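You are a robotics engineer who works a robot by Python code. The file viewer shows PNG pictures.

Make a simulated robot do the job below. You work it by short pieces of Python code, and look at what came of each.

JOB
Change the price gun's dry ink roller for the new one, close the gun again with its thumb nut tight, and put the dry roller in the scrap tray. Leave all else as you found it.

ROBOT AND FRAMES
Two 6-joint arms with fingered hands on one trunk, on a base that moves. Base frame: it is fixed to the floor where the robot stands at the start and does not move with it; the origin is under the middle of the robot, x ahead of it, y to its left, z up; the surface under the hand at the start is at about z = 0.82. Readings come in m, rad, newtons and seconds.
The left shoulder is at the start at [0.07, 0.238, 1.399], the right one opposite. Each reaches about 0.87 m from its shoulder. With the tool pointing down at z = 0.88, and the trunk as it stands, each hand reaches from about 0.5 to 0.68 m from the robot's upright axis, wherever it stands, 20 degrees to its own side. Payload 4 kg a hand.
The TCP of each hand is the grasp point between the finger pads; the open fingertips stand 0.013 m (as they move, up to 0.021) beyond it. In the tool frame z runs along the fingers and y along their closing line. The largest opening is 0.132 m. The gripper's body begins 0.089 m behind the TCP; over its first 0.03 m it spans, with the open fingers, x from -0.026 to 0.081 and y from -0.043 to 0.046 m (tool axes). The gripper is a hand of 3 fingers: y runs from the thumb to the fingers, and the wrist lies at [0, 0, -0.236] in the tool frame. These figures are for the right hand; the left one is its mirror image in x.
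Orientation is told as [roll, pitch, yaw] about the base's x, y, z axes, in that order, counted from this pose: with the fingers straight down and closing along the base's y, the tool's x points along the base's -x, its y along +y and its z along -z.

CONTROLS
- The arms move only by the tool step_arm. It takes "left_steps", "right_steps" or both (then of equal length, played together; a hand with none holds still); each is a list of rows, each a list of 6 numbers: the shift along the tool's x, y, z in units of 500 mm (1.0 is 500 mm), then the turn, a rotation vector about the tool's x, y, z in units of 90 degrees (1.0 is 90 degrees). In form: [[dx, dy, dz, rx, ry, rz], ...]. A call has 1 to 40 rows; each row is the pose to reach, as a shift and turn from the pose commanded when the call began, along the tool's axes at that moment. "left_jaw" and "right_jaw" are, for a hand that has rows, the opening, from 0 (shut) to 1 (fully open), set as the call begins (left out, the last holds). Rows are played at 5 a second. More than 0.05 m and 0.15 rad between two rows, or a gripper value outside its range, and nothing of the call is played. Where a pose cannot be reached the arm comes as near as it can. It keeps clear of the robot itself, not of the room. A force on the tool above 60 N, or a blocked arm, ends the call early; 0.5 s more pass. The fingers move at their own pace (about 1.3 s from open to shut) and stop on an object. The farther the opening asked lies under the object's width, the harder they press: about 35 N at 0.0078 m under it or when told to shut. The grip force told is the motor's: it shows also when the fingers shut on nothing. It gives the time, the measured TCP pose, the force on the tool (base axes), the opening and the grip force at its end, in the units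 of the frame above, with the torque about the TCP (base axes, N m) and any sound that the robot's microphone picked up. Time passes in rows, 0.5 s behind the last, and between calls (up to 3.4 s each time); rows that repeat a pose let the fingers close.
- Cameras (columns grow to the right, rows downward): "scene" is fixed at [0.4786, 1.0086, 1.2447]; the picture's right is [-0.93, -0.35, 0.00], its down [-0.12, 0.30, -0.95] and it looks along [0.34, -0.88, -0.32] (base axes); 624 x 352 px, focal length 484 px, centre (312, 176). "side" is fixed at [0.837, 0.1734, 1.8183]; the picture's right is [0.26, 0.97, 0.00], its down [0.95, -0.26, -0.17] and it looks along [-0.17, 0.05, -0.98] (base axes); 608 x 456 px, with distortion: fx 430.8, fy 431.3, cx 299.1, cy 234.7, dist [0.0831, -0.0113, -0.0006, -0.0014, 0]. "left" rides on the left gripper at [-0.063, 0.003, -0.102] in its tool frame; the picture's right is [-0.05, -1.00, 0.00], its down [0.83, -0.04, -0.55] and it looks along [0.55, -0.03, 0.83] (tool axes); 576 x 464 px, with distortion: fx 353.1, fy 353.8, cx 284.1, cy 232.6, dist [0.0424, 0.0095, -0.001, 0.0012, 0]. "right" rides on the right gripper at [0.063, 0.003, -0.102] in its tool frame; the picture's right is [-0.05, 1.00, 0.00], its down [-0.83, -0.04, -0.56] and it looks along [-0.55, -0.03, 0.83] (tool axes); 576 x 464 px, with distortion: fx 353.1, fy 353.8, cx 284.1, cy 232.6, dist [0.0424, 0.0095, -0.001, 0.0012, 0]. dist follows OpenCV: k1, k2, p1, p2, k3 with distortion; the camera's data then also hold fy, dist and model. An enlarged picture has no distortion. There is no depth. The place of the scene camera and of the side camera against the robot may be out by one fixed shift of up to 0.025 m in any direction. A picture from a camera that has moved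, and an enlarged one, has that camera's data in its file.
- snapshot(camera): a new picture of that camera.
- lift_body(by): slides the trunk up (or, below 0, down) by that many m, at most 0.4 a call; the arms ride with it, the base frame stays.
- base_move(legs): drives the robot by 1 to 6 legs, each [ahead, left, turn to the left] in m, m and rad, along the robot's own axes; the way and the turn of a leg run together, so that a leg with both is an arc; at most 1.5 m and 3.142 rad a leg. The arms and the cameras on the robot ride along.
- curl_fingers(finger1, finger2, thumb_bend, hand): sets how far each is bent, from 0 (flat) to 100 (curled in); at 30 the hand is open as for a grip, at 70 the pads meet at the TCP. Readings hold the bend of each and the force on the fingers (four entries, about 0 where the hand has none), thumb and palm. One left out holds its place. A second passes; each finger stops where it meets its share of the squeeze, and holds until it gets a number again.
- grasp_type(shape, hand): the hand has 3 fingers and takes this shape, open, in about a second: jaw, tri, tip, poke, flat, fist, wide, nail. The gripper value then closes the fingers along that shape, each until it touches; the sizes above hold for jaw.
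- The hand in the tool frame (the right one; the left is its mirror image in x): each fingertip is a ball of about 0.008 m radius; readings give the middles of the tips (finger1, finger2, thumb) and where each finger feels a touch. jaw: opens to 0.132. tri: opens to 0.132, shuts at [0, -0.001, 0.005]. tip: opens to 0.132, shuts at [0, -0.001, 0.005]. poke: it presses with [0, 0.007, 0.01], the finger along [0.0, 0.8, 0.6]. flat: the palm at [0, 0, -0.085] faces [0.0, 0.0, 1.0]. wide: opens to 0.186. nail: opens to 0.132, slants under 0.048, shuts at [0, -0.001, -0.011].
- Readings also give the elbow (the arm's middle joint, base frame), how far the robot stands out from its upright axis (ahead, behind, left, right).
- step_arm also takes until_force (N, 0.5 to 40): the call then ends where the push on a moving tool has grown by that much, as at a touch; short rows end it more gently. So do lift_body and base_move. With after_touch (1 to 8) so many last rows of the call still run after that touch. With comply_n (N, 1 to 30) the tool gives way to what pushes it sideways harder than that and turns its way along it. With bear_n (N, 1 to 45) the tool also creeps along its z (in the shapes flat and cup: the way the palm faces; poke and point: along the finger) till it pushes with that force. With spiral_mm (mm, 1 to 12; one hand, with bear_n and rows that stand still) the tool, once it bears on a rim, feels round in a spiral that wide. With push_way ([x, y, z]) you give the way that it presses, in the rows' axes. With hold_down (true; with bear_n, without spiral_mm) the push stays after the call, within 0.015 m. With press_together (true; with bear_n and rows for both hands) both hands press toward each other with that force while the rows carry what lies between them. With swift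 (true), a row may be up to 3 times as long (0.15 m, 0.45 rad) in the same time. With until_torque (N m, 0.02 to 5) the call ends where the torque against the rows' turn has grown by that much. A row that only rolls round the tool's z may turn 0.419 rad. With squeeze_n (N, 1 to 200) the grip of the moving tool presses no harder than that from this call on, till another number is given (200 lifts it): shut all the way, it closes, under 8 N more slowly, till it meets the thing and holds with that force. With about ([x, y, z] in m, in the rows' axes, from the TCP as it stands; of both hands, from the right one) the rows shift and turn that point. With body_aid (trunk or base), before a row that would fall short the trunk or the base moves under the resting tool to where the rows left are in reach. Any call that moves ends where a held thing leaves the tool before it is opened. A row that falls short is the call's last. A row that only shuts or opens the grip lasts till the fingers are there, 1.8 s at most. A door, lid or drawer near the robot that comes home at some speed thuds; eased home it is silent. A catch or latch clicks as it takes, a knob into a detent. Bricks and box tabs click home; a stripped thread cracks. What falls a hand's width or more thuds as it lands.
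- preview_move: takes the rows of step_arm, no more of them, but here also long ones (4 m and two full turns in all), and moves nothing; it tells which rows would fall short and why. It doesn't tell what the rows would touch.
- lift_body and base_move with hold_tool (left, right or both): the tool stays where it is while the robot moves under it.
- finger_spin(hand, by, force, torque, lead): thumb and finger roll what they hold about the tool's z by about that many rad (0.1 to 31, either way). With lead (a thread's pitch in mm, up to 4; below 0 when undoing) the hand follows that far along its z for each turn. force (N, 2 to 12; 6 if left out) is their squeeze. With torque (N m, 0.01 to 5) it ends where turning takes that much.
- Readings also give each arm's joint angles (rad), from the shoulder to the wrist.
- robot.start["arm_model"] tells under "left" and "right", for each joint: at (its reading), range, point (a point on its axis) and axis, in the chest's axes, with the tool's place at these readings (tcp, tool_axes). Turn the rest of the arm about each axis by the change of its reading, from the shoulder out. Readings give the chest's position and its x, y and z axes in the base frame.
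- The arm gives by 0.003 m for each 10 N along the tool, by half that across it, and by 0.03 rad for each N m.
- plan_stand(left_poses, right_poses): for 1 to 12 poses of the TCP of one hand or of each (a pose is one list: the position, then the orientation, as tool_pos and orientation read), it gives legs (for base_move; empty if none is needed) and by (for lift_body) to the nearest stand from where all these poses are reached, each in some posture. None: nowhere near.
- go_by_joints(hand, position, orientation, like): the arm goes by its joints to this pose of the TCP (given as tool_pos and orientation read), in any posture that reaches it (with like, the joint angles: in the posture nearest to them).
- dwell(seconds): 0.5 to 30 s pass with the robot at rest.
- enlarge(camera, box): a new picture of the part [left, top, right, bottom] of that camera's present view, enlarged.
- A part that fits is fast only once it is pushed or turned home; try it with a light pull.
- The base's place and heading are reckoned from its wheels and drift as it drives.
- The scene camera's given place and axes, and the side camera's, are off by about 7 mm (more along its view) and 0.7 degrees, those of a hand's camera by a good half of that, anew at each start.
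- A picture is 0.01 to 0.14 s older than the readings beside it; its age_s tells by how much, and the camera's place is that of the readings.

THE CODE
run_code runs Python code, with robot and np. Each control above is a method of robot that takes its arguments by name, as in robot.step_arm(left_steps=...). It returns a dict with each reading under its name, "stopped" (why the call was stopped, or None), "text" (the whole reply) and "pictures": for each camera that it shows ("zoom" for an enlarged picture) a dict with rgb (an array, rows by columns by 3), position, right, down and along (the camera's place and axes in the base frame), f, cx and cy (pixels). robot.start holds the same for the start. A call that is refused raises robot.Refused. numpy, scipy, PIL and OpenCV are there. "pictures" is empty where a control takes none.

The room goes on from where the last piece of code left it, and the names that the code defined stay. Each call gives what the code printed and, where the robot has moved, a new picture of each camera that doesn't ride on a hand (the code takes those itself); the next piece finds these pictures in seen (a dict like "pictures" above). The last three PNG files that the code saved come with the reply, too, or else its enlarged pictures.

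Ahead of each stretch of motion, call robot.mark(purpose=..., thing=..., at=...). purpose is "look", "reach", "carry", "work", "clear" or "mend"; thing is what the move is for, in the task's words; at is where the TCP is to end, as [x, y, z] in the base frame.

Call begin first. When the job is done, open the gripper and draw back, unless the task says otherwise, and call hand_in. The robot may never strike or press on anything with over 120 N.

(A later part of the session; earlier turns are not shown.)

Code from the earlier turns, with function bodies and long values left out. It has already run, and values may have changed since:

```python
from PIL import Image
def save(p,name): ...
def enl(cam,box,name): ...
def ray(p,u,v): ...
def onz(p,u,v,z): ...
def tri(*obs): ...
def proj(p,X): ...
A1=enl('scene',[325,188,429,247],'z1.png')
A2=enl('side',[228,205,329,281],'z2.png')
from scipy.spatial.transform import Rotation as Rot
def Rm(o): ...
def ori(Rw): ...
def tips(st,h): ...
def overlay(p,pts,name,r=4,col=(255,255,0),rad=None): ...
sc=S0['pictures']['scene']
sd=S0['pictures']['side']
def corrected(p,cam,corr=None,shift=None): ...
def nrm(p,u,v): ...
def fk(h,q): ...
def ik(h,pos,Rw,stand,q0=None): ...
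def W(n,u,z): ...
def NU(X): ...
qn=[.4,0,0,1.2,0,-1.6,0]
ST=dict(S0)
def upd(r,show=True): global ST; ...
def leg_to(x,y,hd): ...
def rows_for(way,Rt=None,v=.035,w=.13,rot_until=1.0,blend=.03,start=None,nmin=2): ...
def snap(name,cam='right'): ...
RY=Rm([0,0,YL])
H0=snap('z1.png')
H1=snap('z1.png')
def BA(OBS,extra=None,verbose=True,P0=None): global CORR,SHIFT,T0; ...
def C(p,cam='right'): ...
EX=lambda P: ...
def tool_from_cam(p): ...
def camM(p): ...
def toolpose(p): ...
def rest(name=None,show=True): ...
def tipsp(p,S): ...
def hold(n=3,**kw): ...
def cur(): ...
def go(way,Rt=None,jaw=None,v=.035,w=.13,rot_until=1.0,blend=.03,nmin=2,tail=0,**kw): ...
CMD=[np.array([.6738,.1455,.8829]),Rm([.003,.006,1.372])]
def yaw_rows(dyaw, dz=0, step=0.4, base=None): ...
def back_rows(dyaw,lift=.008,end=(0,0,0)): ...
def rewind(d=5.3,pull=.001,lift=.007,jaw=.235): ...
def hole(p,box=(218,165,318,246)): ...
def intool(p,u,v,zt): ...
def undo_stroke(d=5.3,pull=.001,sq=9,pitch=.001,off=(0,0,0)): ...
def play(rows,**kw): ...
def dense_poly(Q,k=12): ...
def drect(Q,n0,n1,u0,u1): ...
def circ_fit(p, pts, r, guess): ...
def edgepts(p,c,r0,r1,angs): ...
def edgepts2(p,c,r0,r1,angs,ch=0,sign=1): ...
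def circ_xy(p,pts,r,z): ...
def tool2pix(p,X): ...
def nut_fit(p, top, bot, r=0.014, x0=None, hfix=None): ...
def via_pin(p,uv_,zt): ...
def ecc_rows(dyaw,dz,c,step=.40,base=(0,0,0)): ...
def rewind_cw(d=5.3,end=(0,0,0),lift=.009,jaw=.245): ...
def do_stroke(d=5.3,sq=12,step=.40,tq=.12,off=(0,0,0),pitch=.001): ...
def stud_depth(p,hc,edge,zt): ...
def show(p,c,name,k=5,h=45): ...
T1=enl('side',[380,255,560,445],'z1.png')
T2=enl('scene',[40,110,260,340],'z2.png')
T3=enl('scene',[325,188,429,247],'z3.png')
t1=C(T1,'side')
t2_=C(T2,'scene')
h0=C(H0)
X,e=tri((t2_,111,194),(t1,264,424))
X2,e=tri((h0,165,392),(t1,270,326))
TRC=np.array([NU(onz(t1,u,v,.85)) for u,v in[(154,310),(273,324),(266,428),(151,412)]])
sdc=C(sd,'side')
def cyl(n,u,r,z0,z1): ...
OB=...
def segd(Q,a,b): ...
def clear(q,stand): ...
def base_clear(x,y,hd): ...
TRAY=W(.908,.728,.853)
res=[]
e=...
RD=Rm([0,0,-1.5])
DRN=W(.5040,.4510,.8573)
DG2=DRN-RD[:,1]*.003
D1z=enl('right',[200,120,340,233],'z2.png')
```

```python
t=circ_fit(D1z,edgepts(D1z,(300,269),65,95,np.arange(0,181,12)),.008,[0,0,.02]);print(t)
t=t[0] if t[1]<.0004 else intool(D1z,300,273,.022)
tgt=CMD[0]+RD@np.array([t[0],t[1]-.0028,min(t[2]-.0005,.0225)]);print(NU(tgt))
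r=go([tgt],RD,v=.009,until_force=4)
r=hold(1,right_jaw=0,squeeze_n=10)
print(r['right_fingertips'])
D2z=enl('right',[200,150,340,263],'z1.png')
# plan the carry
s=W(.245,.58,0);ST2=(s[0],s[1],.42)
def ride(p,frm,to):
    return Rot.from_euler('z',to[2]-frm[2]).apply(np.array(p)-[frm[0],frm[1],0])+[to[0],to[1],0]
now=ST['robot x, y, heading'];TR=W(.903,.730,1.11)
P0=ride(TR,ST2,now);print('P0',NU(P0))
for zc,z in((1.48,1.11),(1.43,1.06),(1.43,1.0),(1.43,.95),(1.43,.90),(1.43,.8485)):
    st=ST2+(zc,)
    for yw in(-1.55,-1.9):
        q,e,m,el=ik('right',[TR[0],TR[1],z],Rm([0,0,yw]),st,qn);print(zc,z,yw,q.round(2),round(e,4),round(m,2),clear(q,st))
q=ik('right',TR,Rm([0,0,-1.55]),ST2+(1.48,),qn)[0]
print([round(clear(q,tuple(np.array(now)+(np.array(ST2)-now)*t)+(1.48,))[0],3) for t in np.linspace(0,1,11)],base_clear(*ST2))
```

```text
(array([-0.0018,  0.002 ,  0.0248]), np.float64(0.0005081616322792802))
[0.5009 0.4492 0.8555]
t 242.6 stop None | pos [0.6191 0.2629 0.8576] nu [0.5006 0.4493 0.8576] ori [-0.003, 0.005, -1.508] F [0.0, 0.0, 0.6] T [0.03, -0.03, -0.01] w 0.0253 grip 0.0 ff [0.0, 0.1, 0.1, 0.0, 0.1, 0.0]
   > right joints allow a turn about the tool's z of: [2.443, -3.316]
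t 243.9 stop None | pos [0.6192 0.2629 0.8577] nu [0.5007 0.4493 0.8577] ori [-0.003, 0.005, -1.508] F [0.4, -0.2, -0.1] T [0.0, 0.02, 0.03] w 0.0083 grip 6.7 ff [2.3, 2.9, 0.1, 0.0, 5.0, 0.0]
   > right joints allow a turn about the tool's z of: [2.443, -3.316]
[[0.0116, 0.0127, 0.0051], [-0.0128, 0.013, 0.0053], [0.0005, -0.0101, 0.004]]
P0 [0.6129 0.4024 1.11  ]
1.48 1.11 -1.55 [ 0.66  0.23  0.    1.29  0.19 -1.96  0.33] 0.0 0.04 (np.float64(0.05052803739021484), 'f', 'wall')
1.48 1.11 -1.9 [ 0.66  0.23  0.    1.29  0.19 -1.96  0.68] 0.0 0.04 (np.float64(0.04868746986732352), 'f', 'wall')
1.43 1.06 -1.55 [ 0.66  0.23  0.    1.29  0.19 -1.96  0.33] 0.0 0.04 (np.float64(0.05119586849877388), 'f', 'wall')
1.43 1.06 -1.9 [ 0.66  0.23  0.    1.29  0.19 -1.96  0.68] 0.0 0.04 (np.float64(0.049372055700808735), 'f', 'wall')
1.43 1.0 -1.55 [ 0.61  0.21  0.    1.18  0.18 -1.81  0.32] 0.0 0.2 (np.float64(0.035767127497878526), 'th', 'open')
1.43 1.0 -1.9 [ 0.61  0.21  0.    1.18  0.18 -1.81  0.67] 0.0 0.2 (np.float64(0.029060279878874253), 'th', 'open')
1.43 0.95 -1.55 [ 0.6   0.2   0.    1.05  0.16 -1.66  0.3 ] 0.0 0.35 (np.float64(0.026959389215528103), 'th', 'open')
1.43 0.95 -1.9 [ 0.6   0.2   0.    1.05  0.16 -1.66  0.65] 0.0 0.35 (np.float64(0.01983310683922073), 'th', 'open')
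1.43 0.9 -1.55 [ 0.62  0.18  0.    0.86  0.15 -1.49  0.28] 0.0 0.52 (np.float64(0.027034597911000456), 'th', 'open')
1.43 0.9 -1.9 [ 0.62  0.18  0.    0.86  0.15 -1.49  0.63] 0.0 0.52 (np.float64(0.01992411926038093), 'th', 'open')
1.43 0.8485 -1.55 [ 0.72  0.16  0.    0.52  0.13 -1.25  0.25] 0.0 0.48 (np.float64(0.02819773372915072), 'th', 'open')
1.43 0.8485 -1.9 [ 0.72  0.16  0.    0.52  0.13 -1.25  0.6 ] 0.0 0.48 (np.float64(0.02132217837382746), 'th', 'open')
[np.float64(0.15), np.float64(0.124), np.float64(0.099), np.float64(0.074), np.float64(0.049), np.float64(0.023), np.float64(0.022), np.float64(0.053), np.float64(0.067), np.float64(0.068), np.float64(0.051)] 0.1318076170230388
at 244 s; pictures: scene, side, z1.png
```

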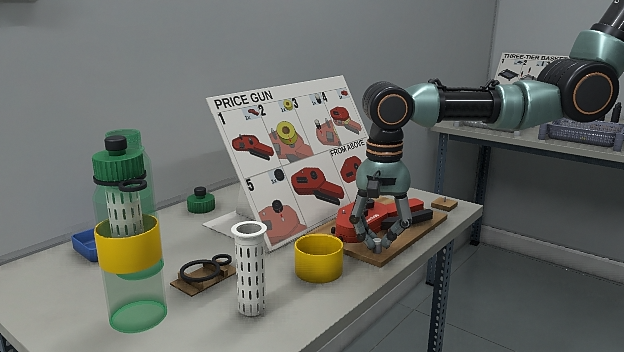

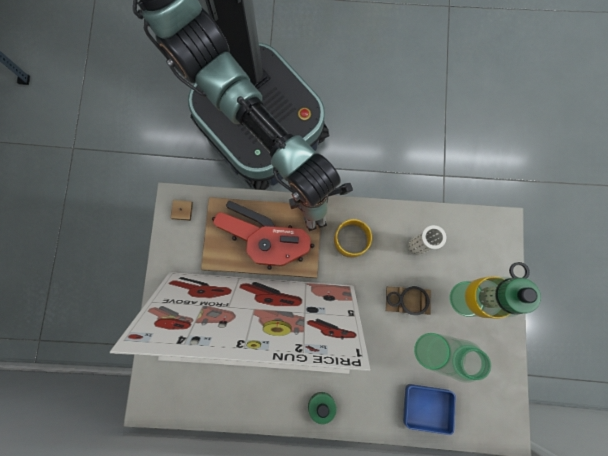

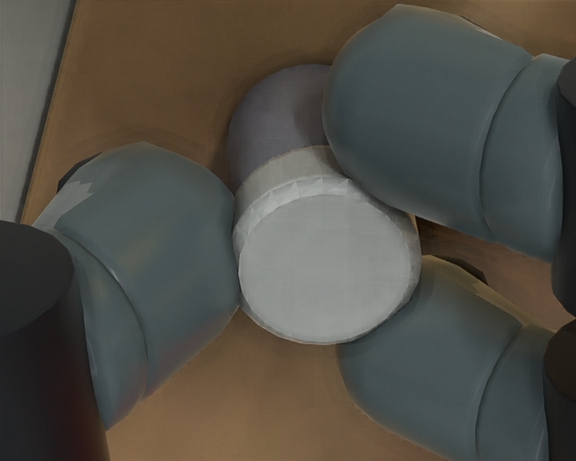

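```python
for n_,u_,z in((.905,.765,1.115),(.91,.77,1.12),(.905,.755,1.12)):
    TR=W(n_,u_,z);q,e,m,el=ik('right',TR,Rm([0,0,-1.55]),ST2+(1.488,),qn)
    print(NU(ride(TR,ST2,now)),round(e,4),round(m,3),[round(float(clear(q,tuple(np.array(now)+(np.array(ST2)-now)*t)+(1.488,))[0]),3) for t in np.linspace(.4,1,13)])
TR=W(.905,.765,1.115);P0=ride(TR,ST2,now);P0[2]-=.09
rows=rows_for([CMD[0]+[0,0,.07],P0],RD,v=.035,blend=.04)
print(robot.preview_move(right_steps=rows)['text'])
```

```text
[0.6133 0.4375 1.115 ] 0.0 0.1 [0.05, 0.042, 0.039, 0.044, 0.055, 0.063, 0.056, 0.051, 0.049, 0.053, 0.062, 0.063, 0.049]
[0.618  0.4427 1.12  ] 0.0 0.107 [0.049, 0.042, 0.042, 0.049, 0.061, 0.064, 0.057, 0.053, 0.054, 0.059, 0.068, 0.059, 0.044]
[0.6137 0.4275 1.12  ] 0.0 0.073 [0.052, 0.041, 0.036, 0.039, 0.048, 0.062, 0.066, 0.06, 0.057, 0.06, 0.066, 0.064, 0.05]
every row is in reach
right fingertips at the last pose, as now bent (base frame): [[0.735, 0.227, 1.021], [0.736, 0.203, 1.021], [0.713, 0.214, 1.023]]
at 244 s; pictures: scene, side
```

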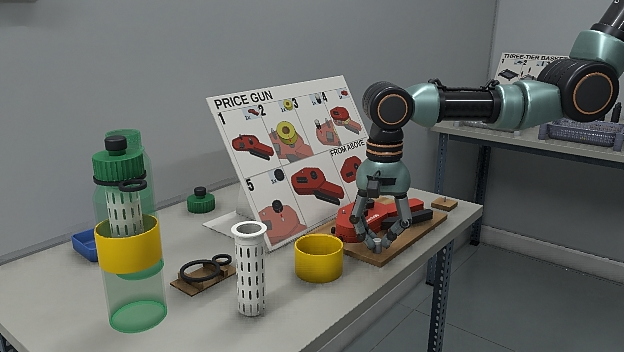

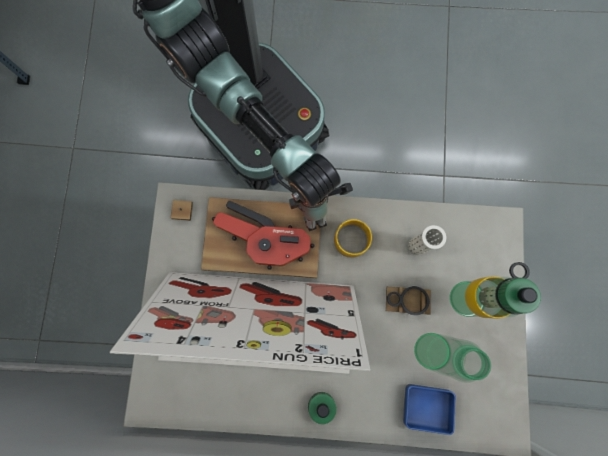

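```python
robot.mark(purpose='carry',thing='dry ink roller',at=W(.903,.732,.849).tolist())
r=upd(robot.lift_body(by=.09));CMD[0]=CMD[0]+[0,0,.09]
TR=W(.90,.765,1.12);P0=ride(TR,ST2,now)
r=go([P0],RD,v=.04)
print(r['right_joint angles'],r['chest position'],r['right_elbow'],r['right_fingertips'],r['stands out'],r['left_tool_pos'])
D3=snap('z1.png');D3z=enl('right',[200,150,340,263],'z2.png')
print(leg_to(*ST2))
```

```text
t 245.5 stop None | pos [0.6194 0.2631 0.9458] nu [0.5008 0.4495 0.9458] ori [-0.003, 0.005, -1.508] F [0.0, 0.2, -0.4] T [-0.02, -0.02, 0.03] w 0.0082 grip 7.1 ff [2.3, 3.9, 0.0, 0.0, 5.6, 0.0]
t 247.4 stop None | pos [0.716  0.216  1.1215] nu [0.6074 0.4363 1.1215] ori [-0.004, 0.007, -1.509] F [0.5, -0.9, 0.1] T [0.0, -0.01, 0.02] w 0.0084 grip 6.5 ff [2.4, 4.2, 0.0, 0.0, 5.6, 0.0]
   > right joints allow a turn about the tool's z of: [2.618, -3.316]
[0.707, 0.171, 0.0, 1.248, 0.148, -1.958, 0.347] [0.039, 0.2261, 1.4883] [0.4326, 0.0982, 1.2677] [[0.0123, 0.0114, 0.0037], [-0.0128, 0.013, 0.0053], [-0.0003, -0.0103, 0.0028]] [0.662, 0.249, 0.548, 0.352] [0.2305, 0.7458, 1.1517]
[0.4520372155889052, 0.05880101730225404, -0.04600000000000004]
at 247 s; pictures: scene, side, z1.png, z2.png
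```

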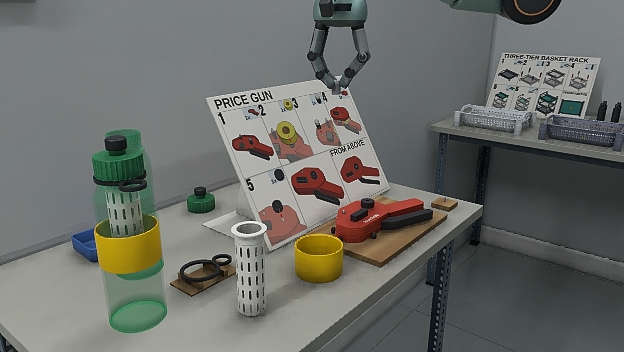

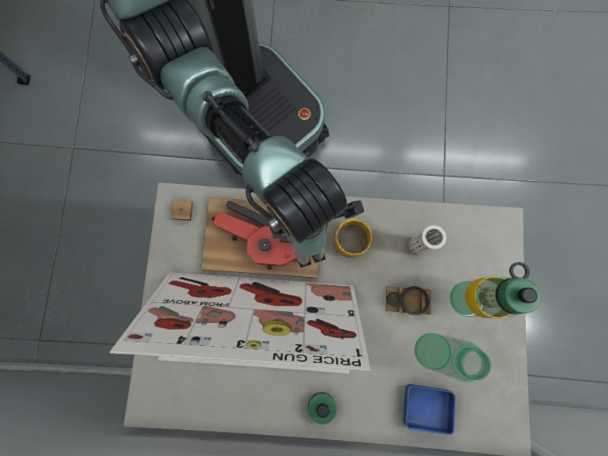

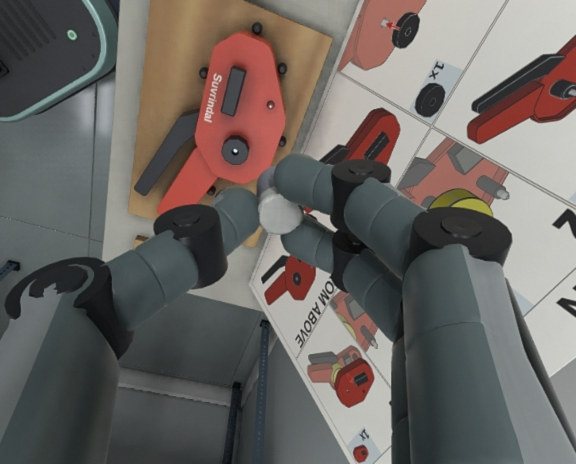

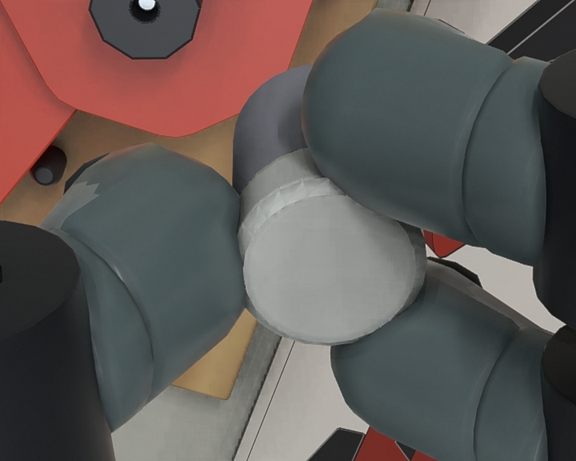

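```python
now=ST['robot x, y, heading']
r=upd(robot.base_move(legs=[leg_to(*ST2)]))
new=r['robot x, y, heading'];print(new,ST2)
CMD[0]=ride(CMD[0],now,new);CMD[1]=Rot.from_euler('z',new[2]-now[2]).as_matrix()@CMD[1];print(CMD[0],ori(CMD[1]))
D4=snap('z1.png');print(r['right_fingertips'])
```

```text
t 251.0 stop None | pos [1.0939 0.4159 1.1223] nu [0.9002 0.7478 1.1223] ori [-0.003, 0.005, -1.565] F [-0.3, 0.3, 0.9] T [0.03, 0.03, -0.01] w 0.0084 grip 7.2 ff [2.3, 4.2, 0.1, 0.1, 5.3, 0.0]
[0.4157, 0.4623, 0.41] (np.float64(0.41966301546767526), np.float64(0.4693697406614296), 0.42)
[1.0949 0.4184 1.12  ] [ 0.     0.    -1.556]
[[0.0123, 0.0114, 0.0037], [-0.0119, 0.012, 0.0051], [-0.0003, -0.0103, 0.0028]]
at 251 s; pictures: scene, side, z1.png
```

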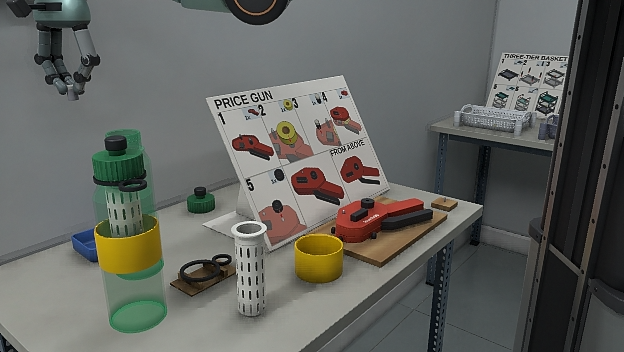

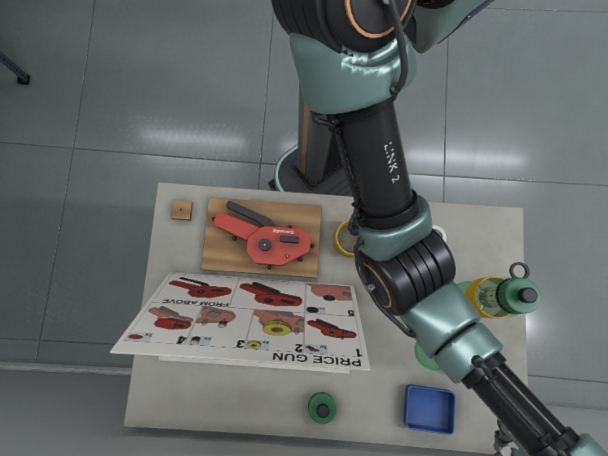

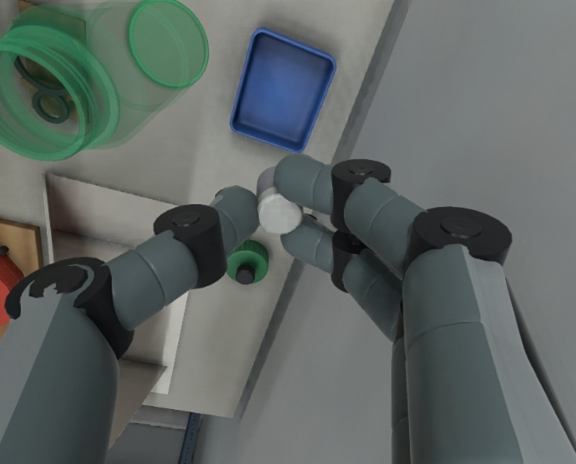

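```python
d4=C(D4)
TC=np.array([onz(d4,u,v,.848) for u,v in[(257,26),(339,57),(303,156),(228,126)]]);print(np.array([NU(x) for x in TC]),NU(TC.mean(0)))
bt=onz(d4,168,44,.8215);print('bottle',NU(bt),'table edge',NU(onz(d4,395,0,.8215)),NU(onz(d4,235,417,.8215)),'card corner',NU(onz(d4,167,366,1.087)))
dW=TC.mean(0)-W(.9021,.7342,.848);print('drift',NU(dW))
OB0=dict(OB);OB={k:v+[dW[0],dW[1],0] for k,v in OB0.items()}
stN=tuple(new)
for yw in(-1.4,-1.556,-1.7):
    Rw=Rm([0,0,yw]);tp=TC.mean(0)+W(.001,0,0)
    print(yw,[(round(float(c[0]),3),c[1],c[2],round(float(m),2)) for z in(1.06,1.0,.95,.9,.849) for q,e,m,el in[ik('right',[tp[0],tp[1],z],Rw,stN+(1.418,),qn)] for c in[clear(q,stN+(1.418,))]])
```

```text
[[0.8744 0.7769 0.848 ]
 [0.9552 0.7747 0.848 ]
 [0.9532 0.6719 0.848 ]
 [0.8665 0.6809 0.848 ]] [0.9123 0.7261 0.848 ]
bottle [0.7922 0.7342 0.8215] table edge [0.9924 0.8301 0.8215] [0.9997 0.081  0.8215] card corner [0.8749 0.6067 1.087 ]
drift [ 0.0102 -0.0081  0.    ]
-1.4 [(0.054, 'f', 'wall', 0.05), (0.038, 'th', 'open', 0.2), (0.03, 'th', 'open', 0.35), (0.03, 'palm', 'open', 0.52), (0.03, 'fore', 'open', 0.36)]
-1.556 [(0.051, 'f', 'wall', 0.05), (0.034, 'th', 'open', 0.2), (0.025, 'th', 'open', 0.35), (0.025, 'th', 'open', 0.52), (0.026, 'th', 'open', 0.36)]
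-1.7 [(0.049, 'f', 'wall', 0.05), (0.031, 'th', 'open', 0.2), (0.022, 'th', 'open', 0.35), (0.022, 'th', 'open', 0.52), (0.023, 'th', 'open', 0.36)]
at 251 s; pictures: none, as the robot has not moved
```

```python
TP=W(.911,.724,.849)
robot.mark(purpose='carry',thing='dry ink roller',at=TP.tolist())
r=upd(robot.lift_body(by=-.07));CMD[0]=CMD[0]+[0,0,-.07]
RT=CMD[1].copy()
rows=rows_for([[TP[0],TP[1],1.02],[TP[0],TP[1],.885]],RT,v=.028,blend=.02)
pv=robot.preview_move(right_steps=rows)['text'];print(pv)
if pv.startswith('every row'):
    r=play(rows)
    D5=snap('z1.png');print(r['right_joint angles'],r['right_elbow'],r['chest position'])
```

```text
t 252.4 stop None | pos [1.0941 0.4167 1.053 ] nu [0.9001 0.7486 1.053 ] ori [-0.001, 0.005, -1.567] F [-0.3, -0.1, -0.6] T [0.03, 0.0, 0.03] w 0.0084 grip 7.2 ff [2.4, 4.2, 0.0, 0.0, 5.3, 0.0]
every row is in reach
right fingertips at the last pose, as now bent (base frame): [[1.106, 0.401, 0.882], [1.107, 0.377, 0.881], [1.085, 0.389, 0.883]]
t 254.9 stop None | pos [1.0943 0.3881 0.8878] nu [0.9096 0.7216 0.8878] ori [-0.003, 0.005, -1.565] F [-0.3, -0.8, 0.9] T [-0.03, -0.03, 0.02] w 0.008 grip 7.2 ff [2.5, 4.3, 0.0, 0.1, 5.1, 0.1]
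   > right joints allow a turn about the tool's z of: [2.618, -3.142]
[0.642, 0.183, 0.0, 0.829, 0.154, -1.478, 0.278] [0.7915, 0.303, 1.1833] [0.4181, 0.4641, 1.4177]
at 255 s; pictures: scene, side, z1.png
```

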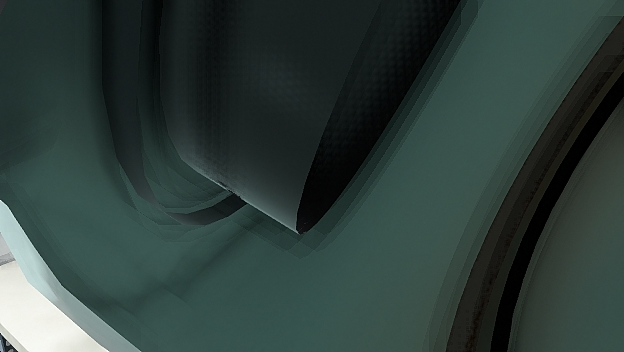

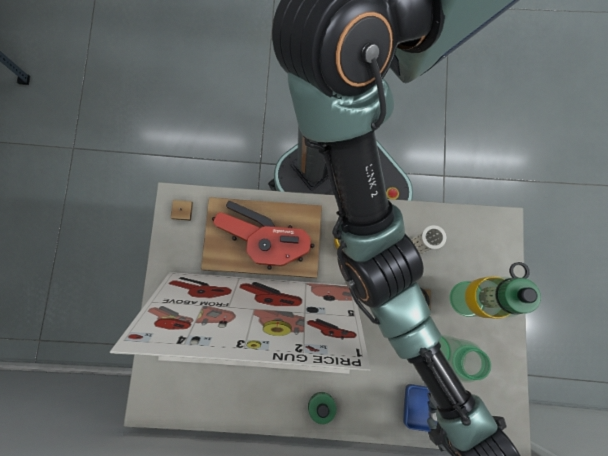

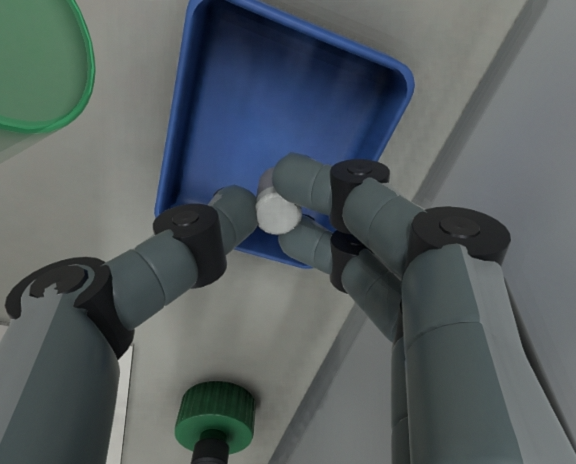

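```python
print('left force',r['left_ft_force'],r['left_tool_pos'],r['left_joint angles'])
d5=C(D5);a,b=toolpose(D5)
rim=[NU(onz(d5,u,v,.848)-a) for u,v in[(189,10),(155,205),(414,88),(380,160),(240,0),(405,62),(240,251),(305,267)]];print(np.array(rim)[:,:2])
dn=(rim[0][0]+rim[1][0]+rim[2][0]+rim[3][0])/4-.002;du=(rim[4][1]+rim[5][1]+rim[6][1]+rim[7][1])/4;print(dn,du)
e=CMD[1].T@W(np.clip(dn,-.006,.006),np.clip(du,-.008,.008),0)
ds=[.004,.009,.014,.019,.024,.028,.031,.033,.035,.0365,.038,.0395,.041,.0425,.044]
rows=[[float(e[0]/.5*min(1,(i+1)/3)),float(e[1]/.5*min(1,(i+1)/3)),d/.5,0,0,0] for i,d in enumerate(ds)]
r=play(rows,until_force=1.6)
D6=snap('z1.png')
```

```text
left force [0.4, -0.4, -0.9] [0.6408, 0.9719, 1.0809] [0.113, 0.806, 0.0, 2.068, 0.918, -2.011, 1.962]
[[-0.0397  0.0464]
 [-0.0445 -0.0315]
 [ 0.0435  0.0458]
 [ 0.0437  0.0167]
 [-0.0241  0.0539]
 [ 0.0362  0.0527]
 [-0.0023 -0.0461]
 [ 0.0318 -0.0467]]
-0.0012536937113900963 0.0034449055477889998
t 258.2 stop stopped in row 14 (right hand): the force on the tool changed by as much as was asked; the commanded pose now lies on the row's line, as far along as the tool got | pos [1.0954 0.3919 0.8467] nu [0.9094 0.7256 0.8467] ori [-0.005, 0.007, -1.565] F [0.8, 0.3, 1.5] T [-0.01, -0.02, 0.0] w 0.0078 grip 8.3 ff [3.1, 4.6, 0.0, 0.0, 5.7, 0.0]
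   > right joints allow a turn about the tool's z of: [2.618, -3.142]
   > stopped in row 14 (right hand): the force on the tool changed by as much as was asked; the commanded pose now lies on the row's line, as far along as the tool got
CMD on line [1.0963 0.3935 0.8467] miss 0.0026536685977538647
at 258 s; pictures: scene, side, z1.png
```

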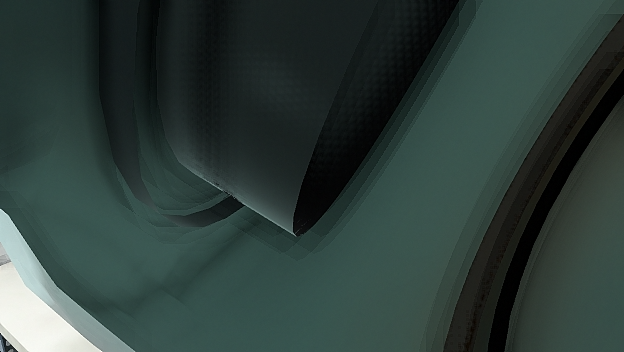

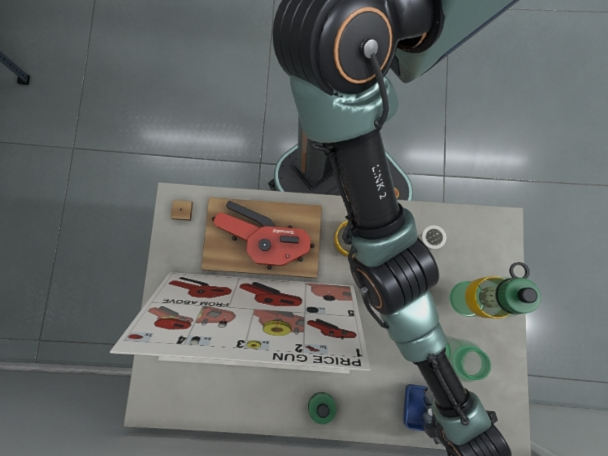

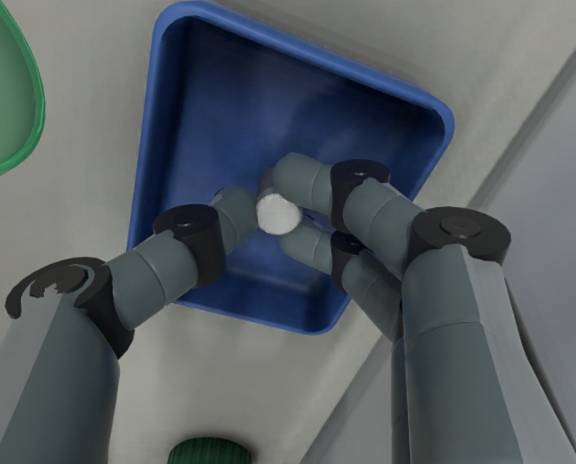

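```python
robot.mark(purpose='clear',thing='dry ink roller',at=[float(CMD[0][0]),float(CMD[0][1]),1.115])
rows=[[0]*6,[0,0,-.004/.5,0,0,0],[0,0,-.012/.5,0,0,0]]+[[0,0,-d/.5,0,0,0] for d in(.025,.045,.07,.095,.12,.138,.148,.152)]
r=play(rows,right_jaw=.165)
D7=snap('z1.png')
r=upd(robot.lift_body(by=.07));CMD[0]=CMD[0]+[0,0,.07]
r=go([CMD[0]+[0,0,.045]],None,v=.015,jaw=.7,squeeze_n=200)
D8=snap('z2.png');print(r['left_ft_force'])
fin=enl('side',[100,170,560,455],'z3.png')
```

```text
t 261.6 stop None | pos [1.094  0.3918 0.9997] nu [0.9081 0.725  0.9997] ori [-0.001, 0.005, -1.568] F [0.5, 0.2, -0.8] T [0.0, -0.01, 0.02] w 0.0218 grip 0.0 ff [0.1, 0.1, 0.0, 0.0, 0.1, 0.1]
   > right joints allow a turn about the tool's z of: [2.618, -3.316]
t 263.1 stop None | pos [1.0947 0.3912 1.069 ] nu [0.909  0.7247 1.069 ] ori [-0.004, 0.007, -1.566] F [-0.1, 0.5, 0.5] T [0.0, -0.03, 0.02] w 0.0218 grip 0.0 ff [0.1, 0.0, 0.0, 0.1, 0.1, 0.0]
t 264.4 stop None | pos [1.0945 0.3907 1.1154] nu [0.9089 0.7242 1.1154] ori [-0.002, 0.007, -1.566] F [-0.4, -0.8, -0.2] T [0.0, 0.02, 0.01] w 0.0922 grip 0.0 ff [0.0, 0.0, 0.0, 0.1, 0.1, 0.1]
   > right joints allow a turn about the tool's z of: [2.618, -3.316]
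[-0.4, 0.1, 1.1]
at 264 s; pictures: scene, side, z1.png, z2.png, z3.png
```

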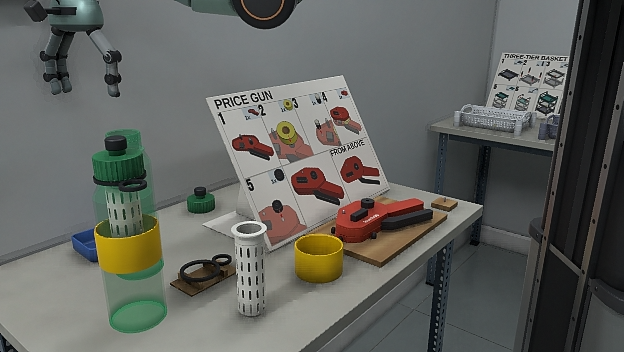

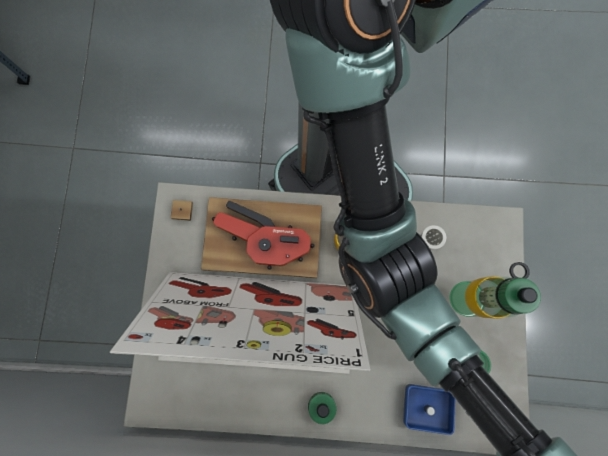

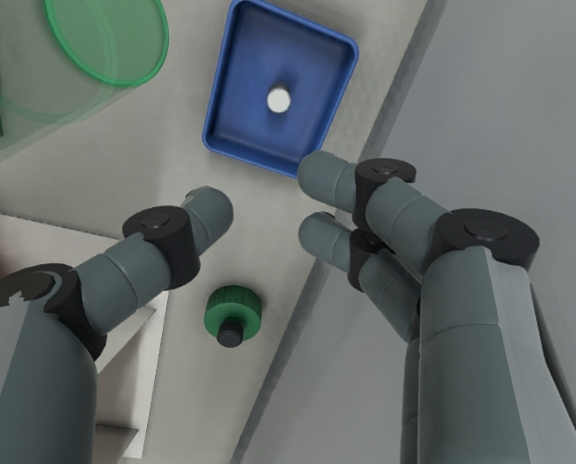

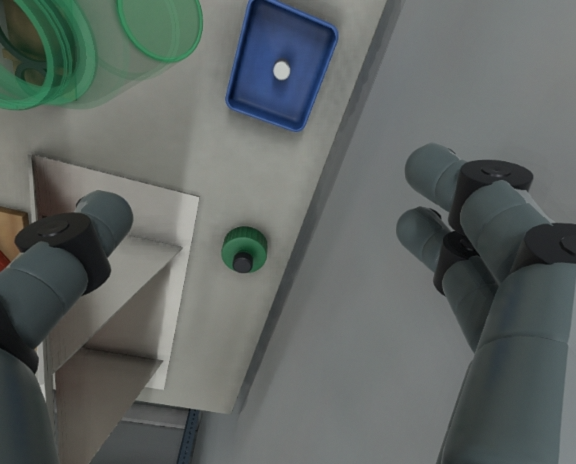

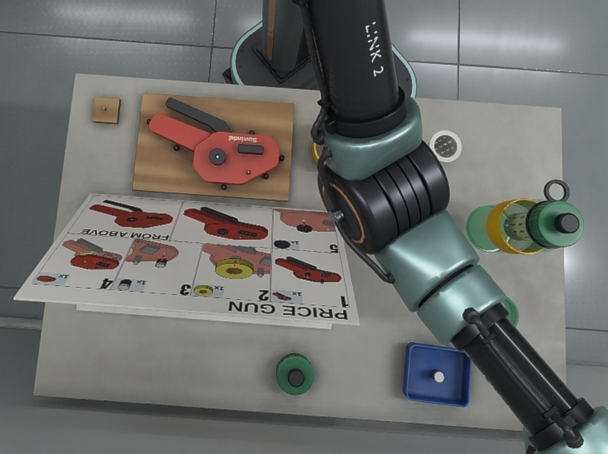

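```python
F9=enl('scene',[325,188,429,247],'f9.png');F10=enl('side',[228,205,329,281],'f10.png')
Image.fromarray(np.vstack([A1['rgb'],F9['rgb']])).save('z1.png')
Image.fromarray(np.hstack([A2['rgb'],F10['rgb']])).save('z2.png')
Image.fromarray(np.vstack([sc['rgb'],robot.snapshot(camera='scene')['pictures']['scene']['rgb']])).save('z3.png')
```

```text
at 264 s; pictures: z1.png, z2.png, z3.png
```

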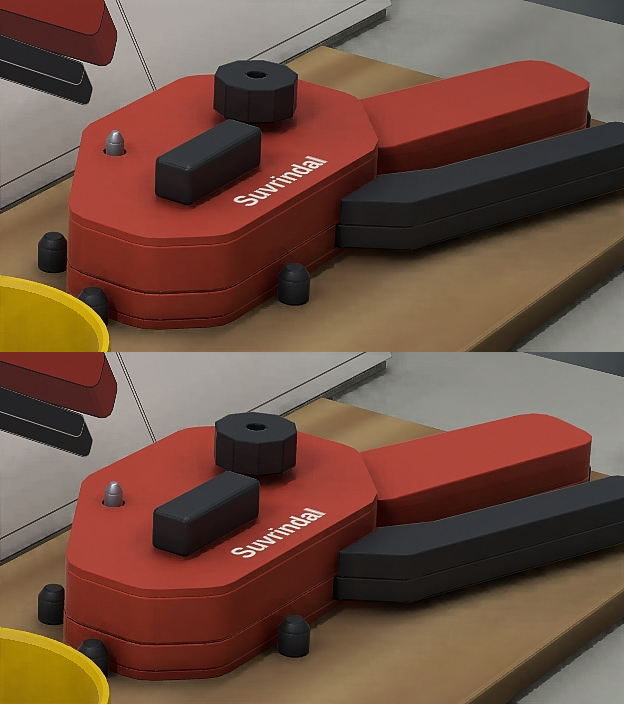

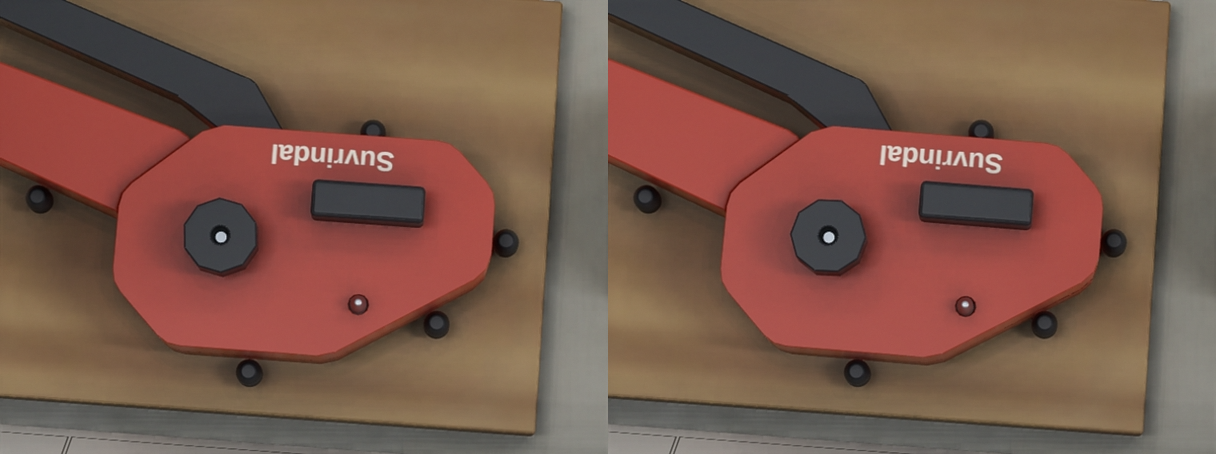

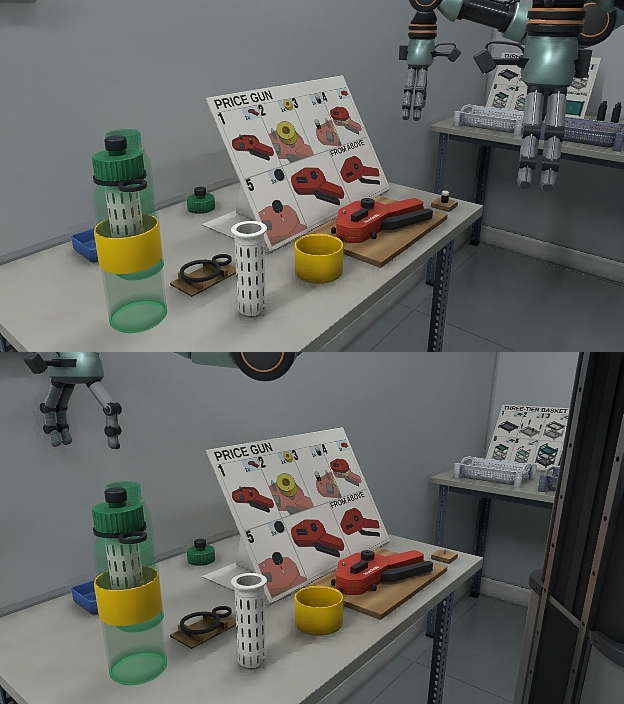

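Request:
hand_in()

```text
Handed in.
```

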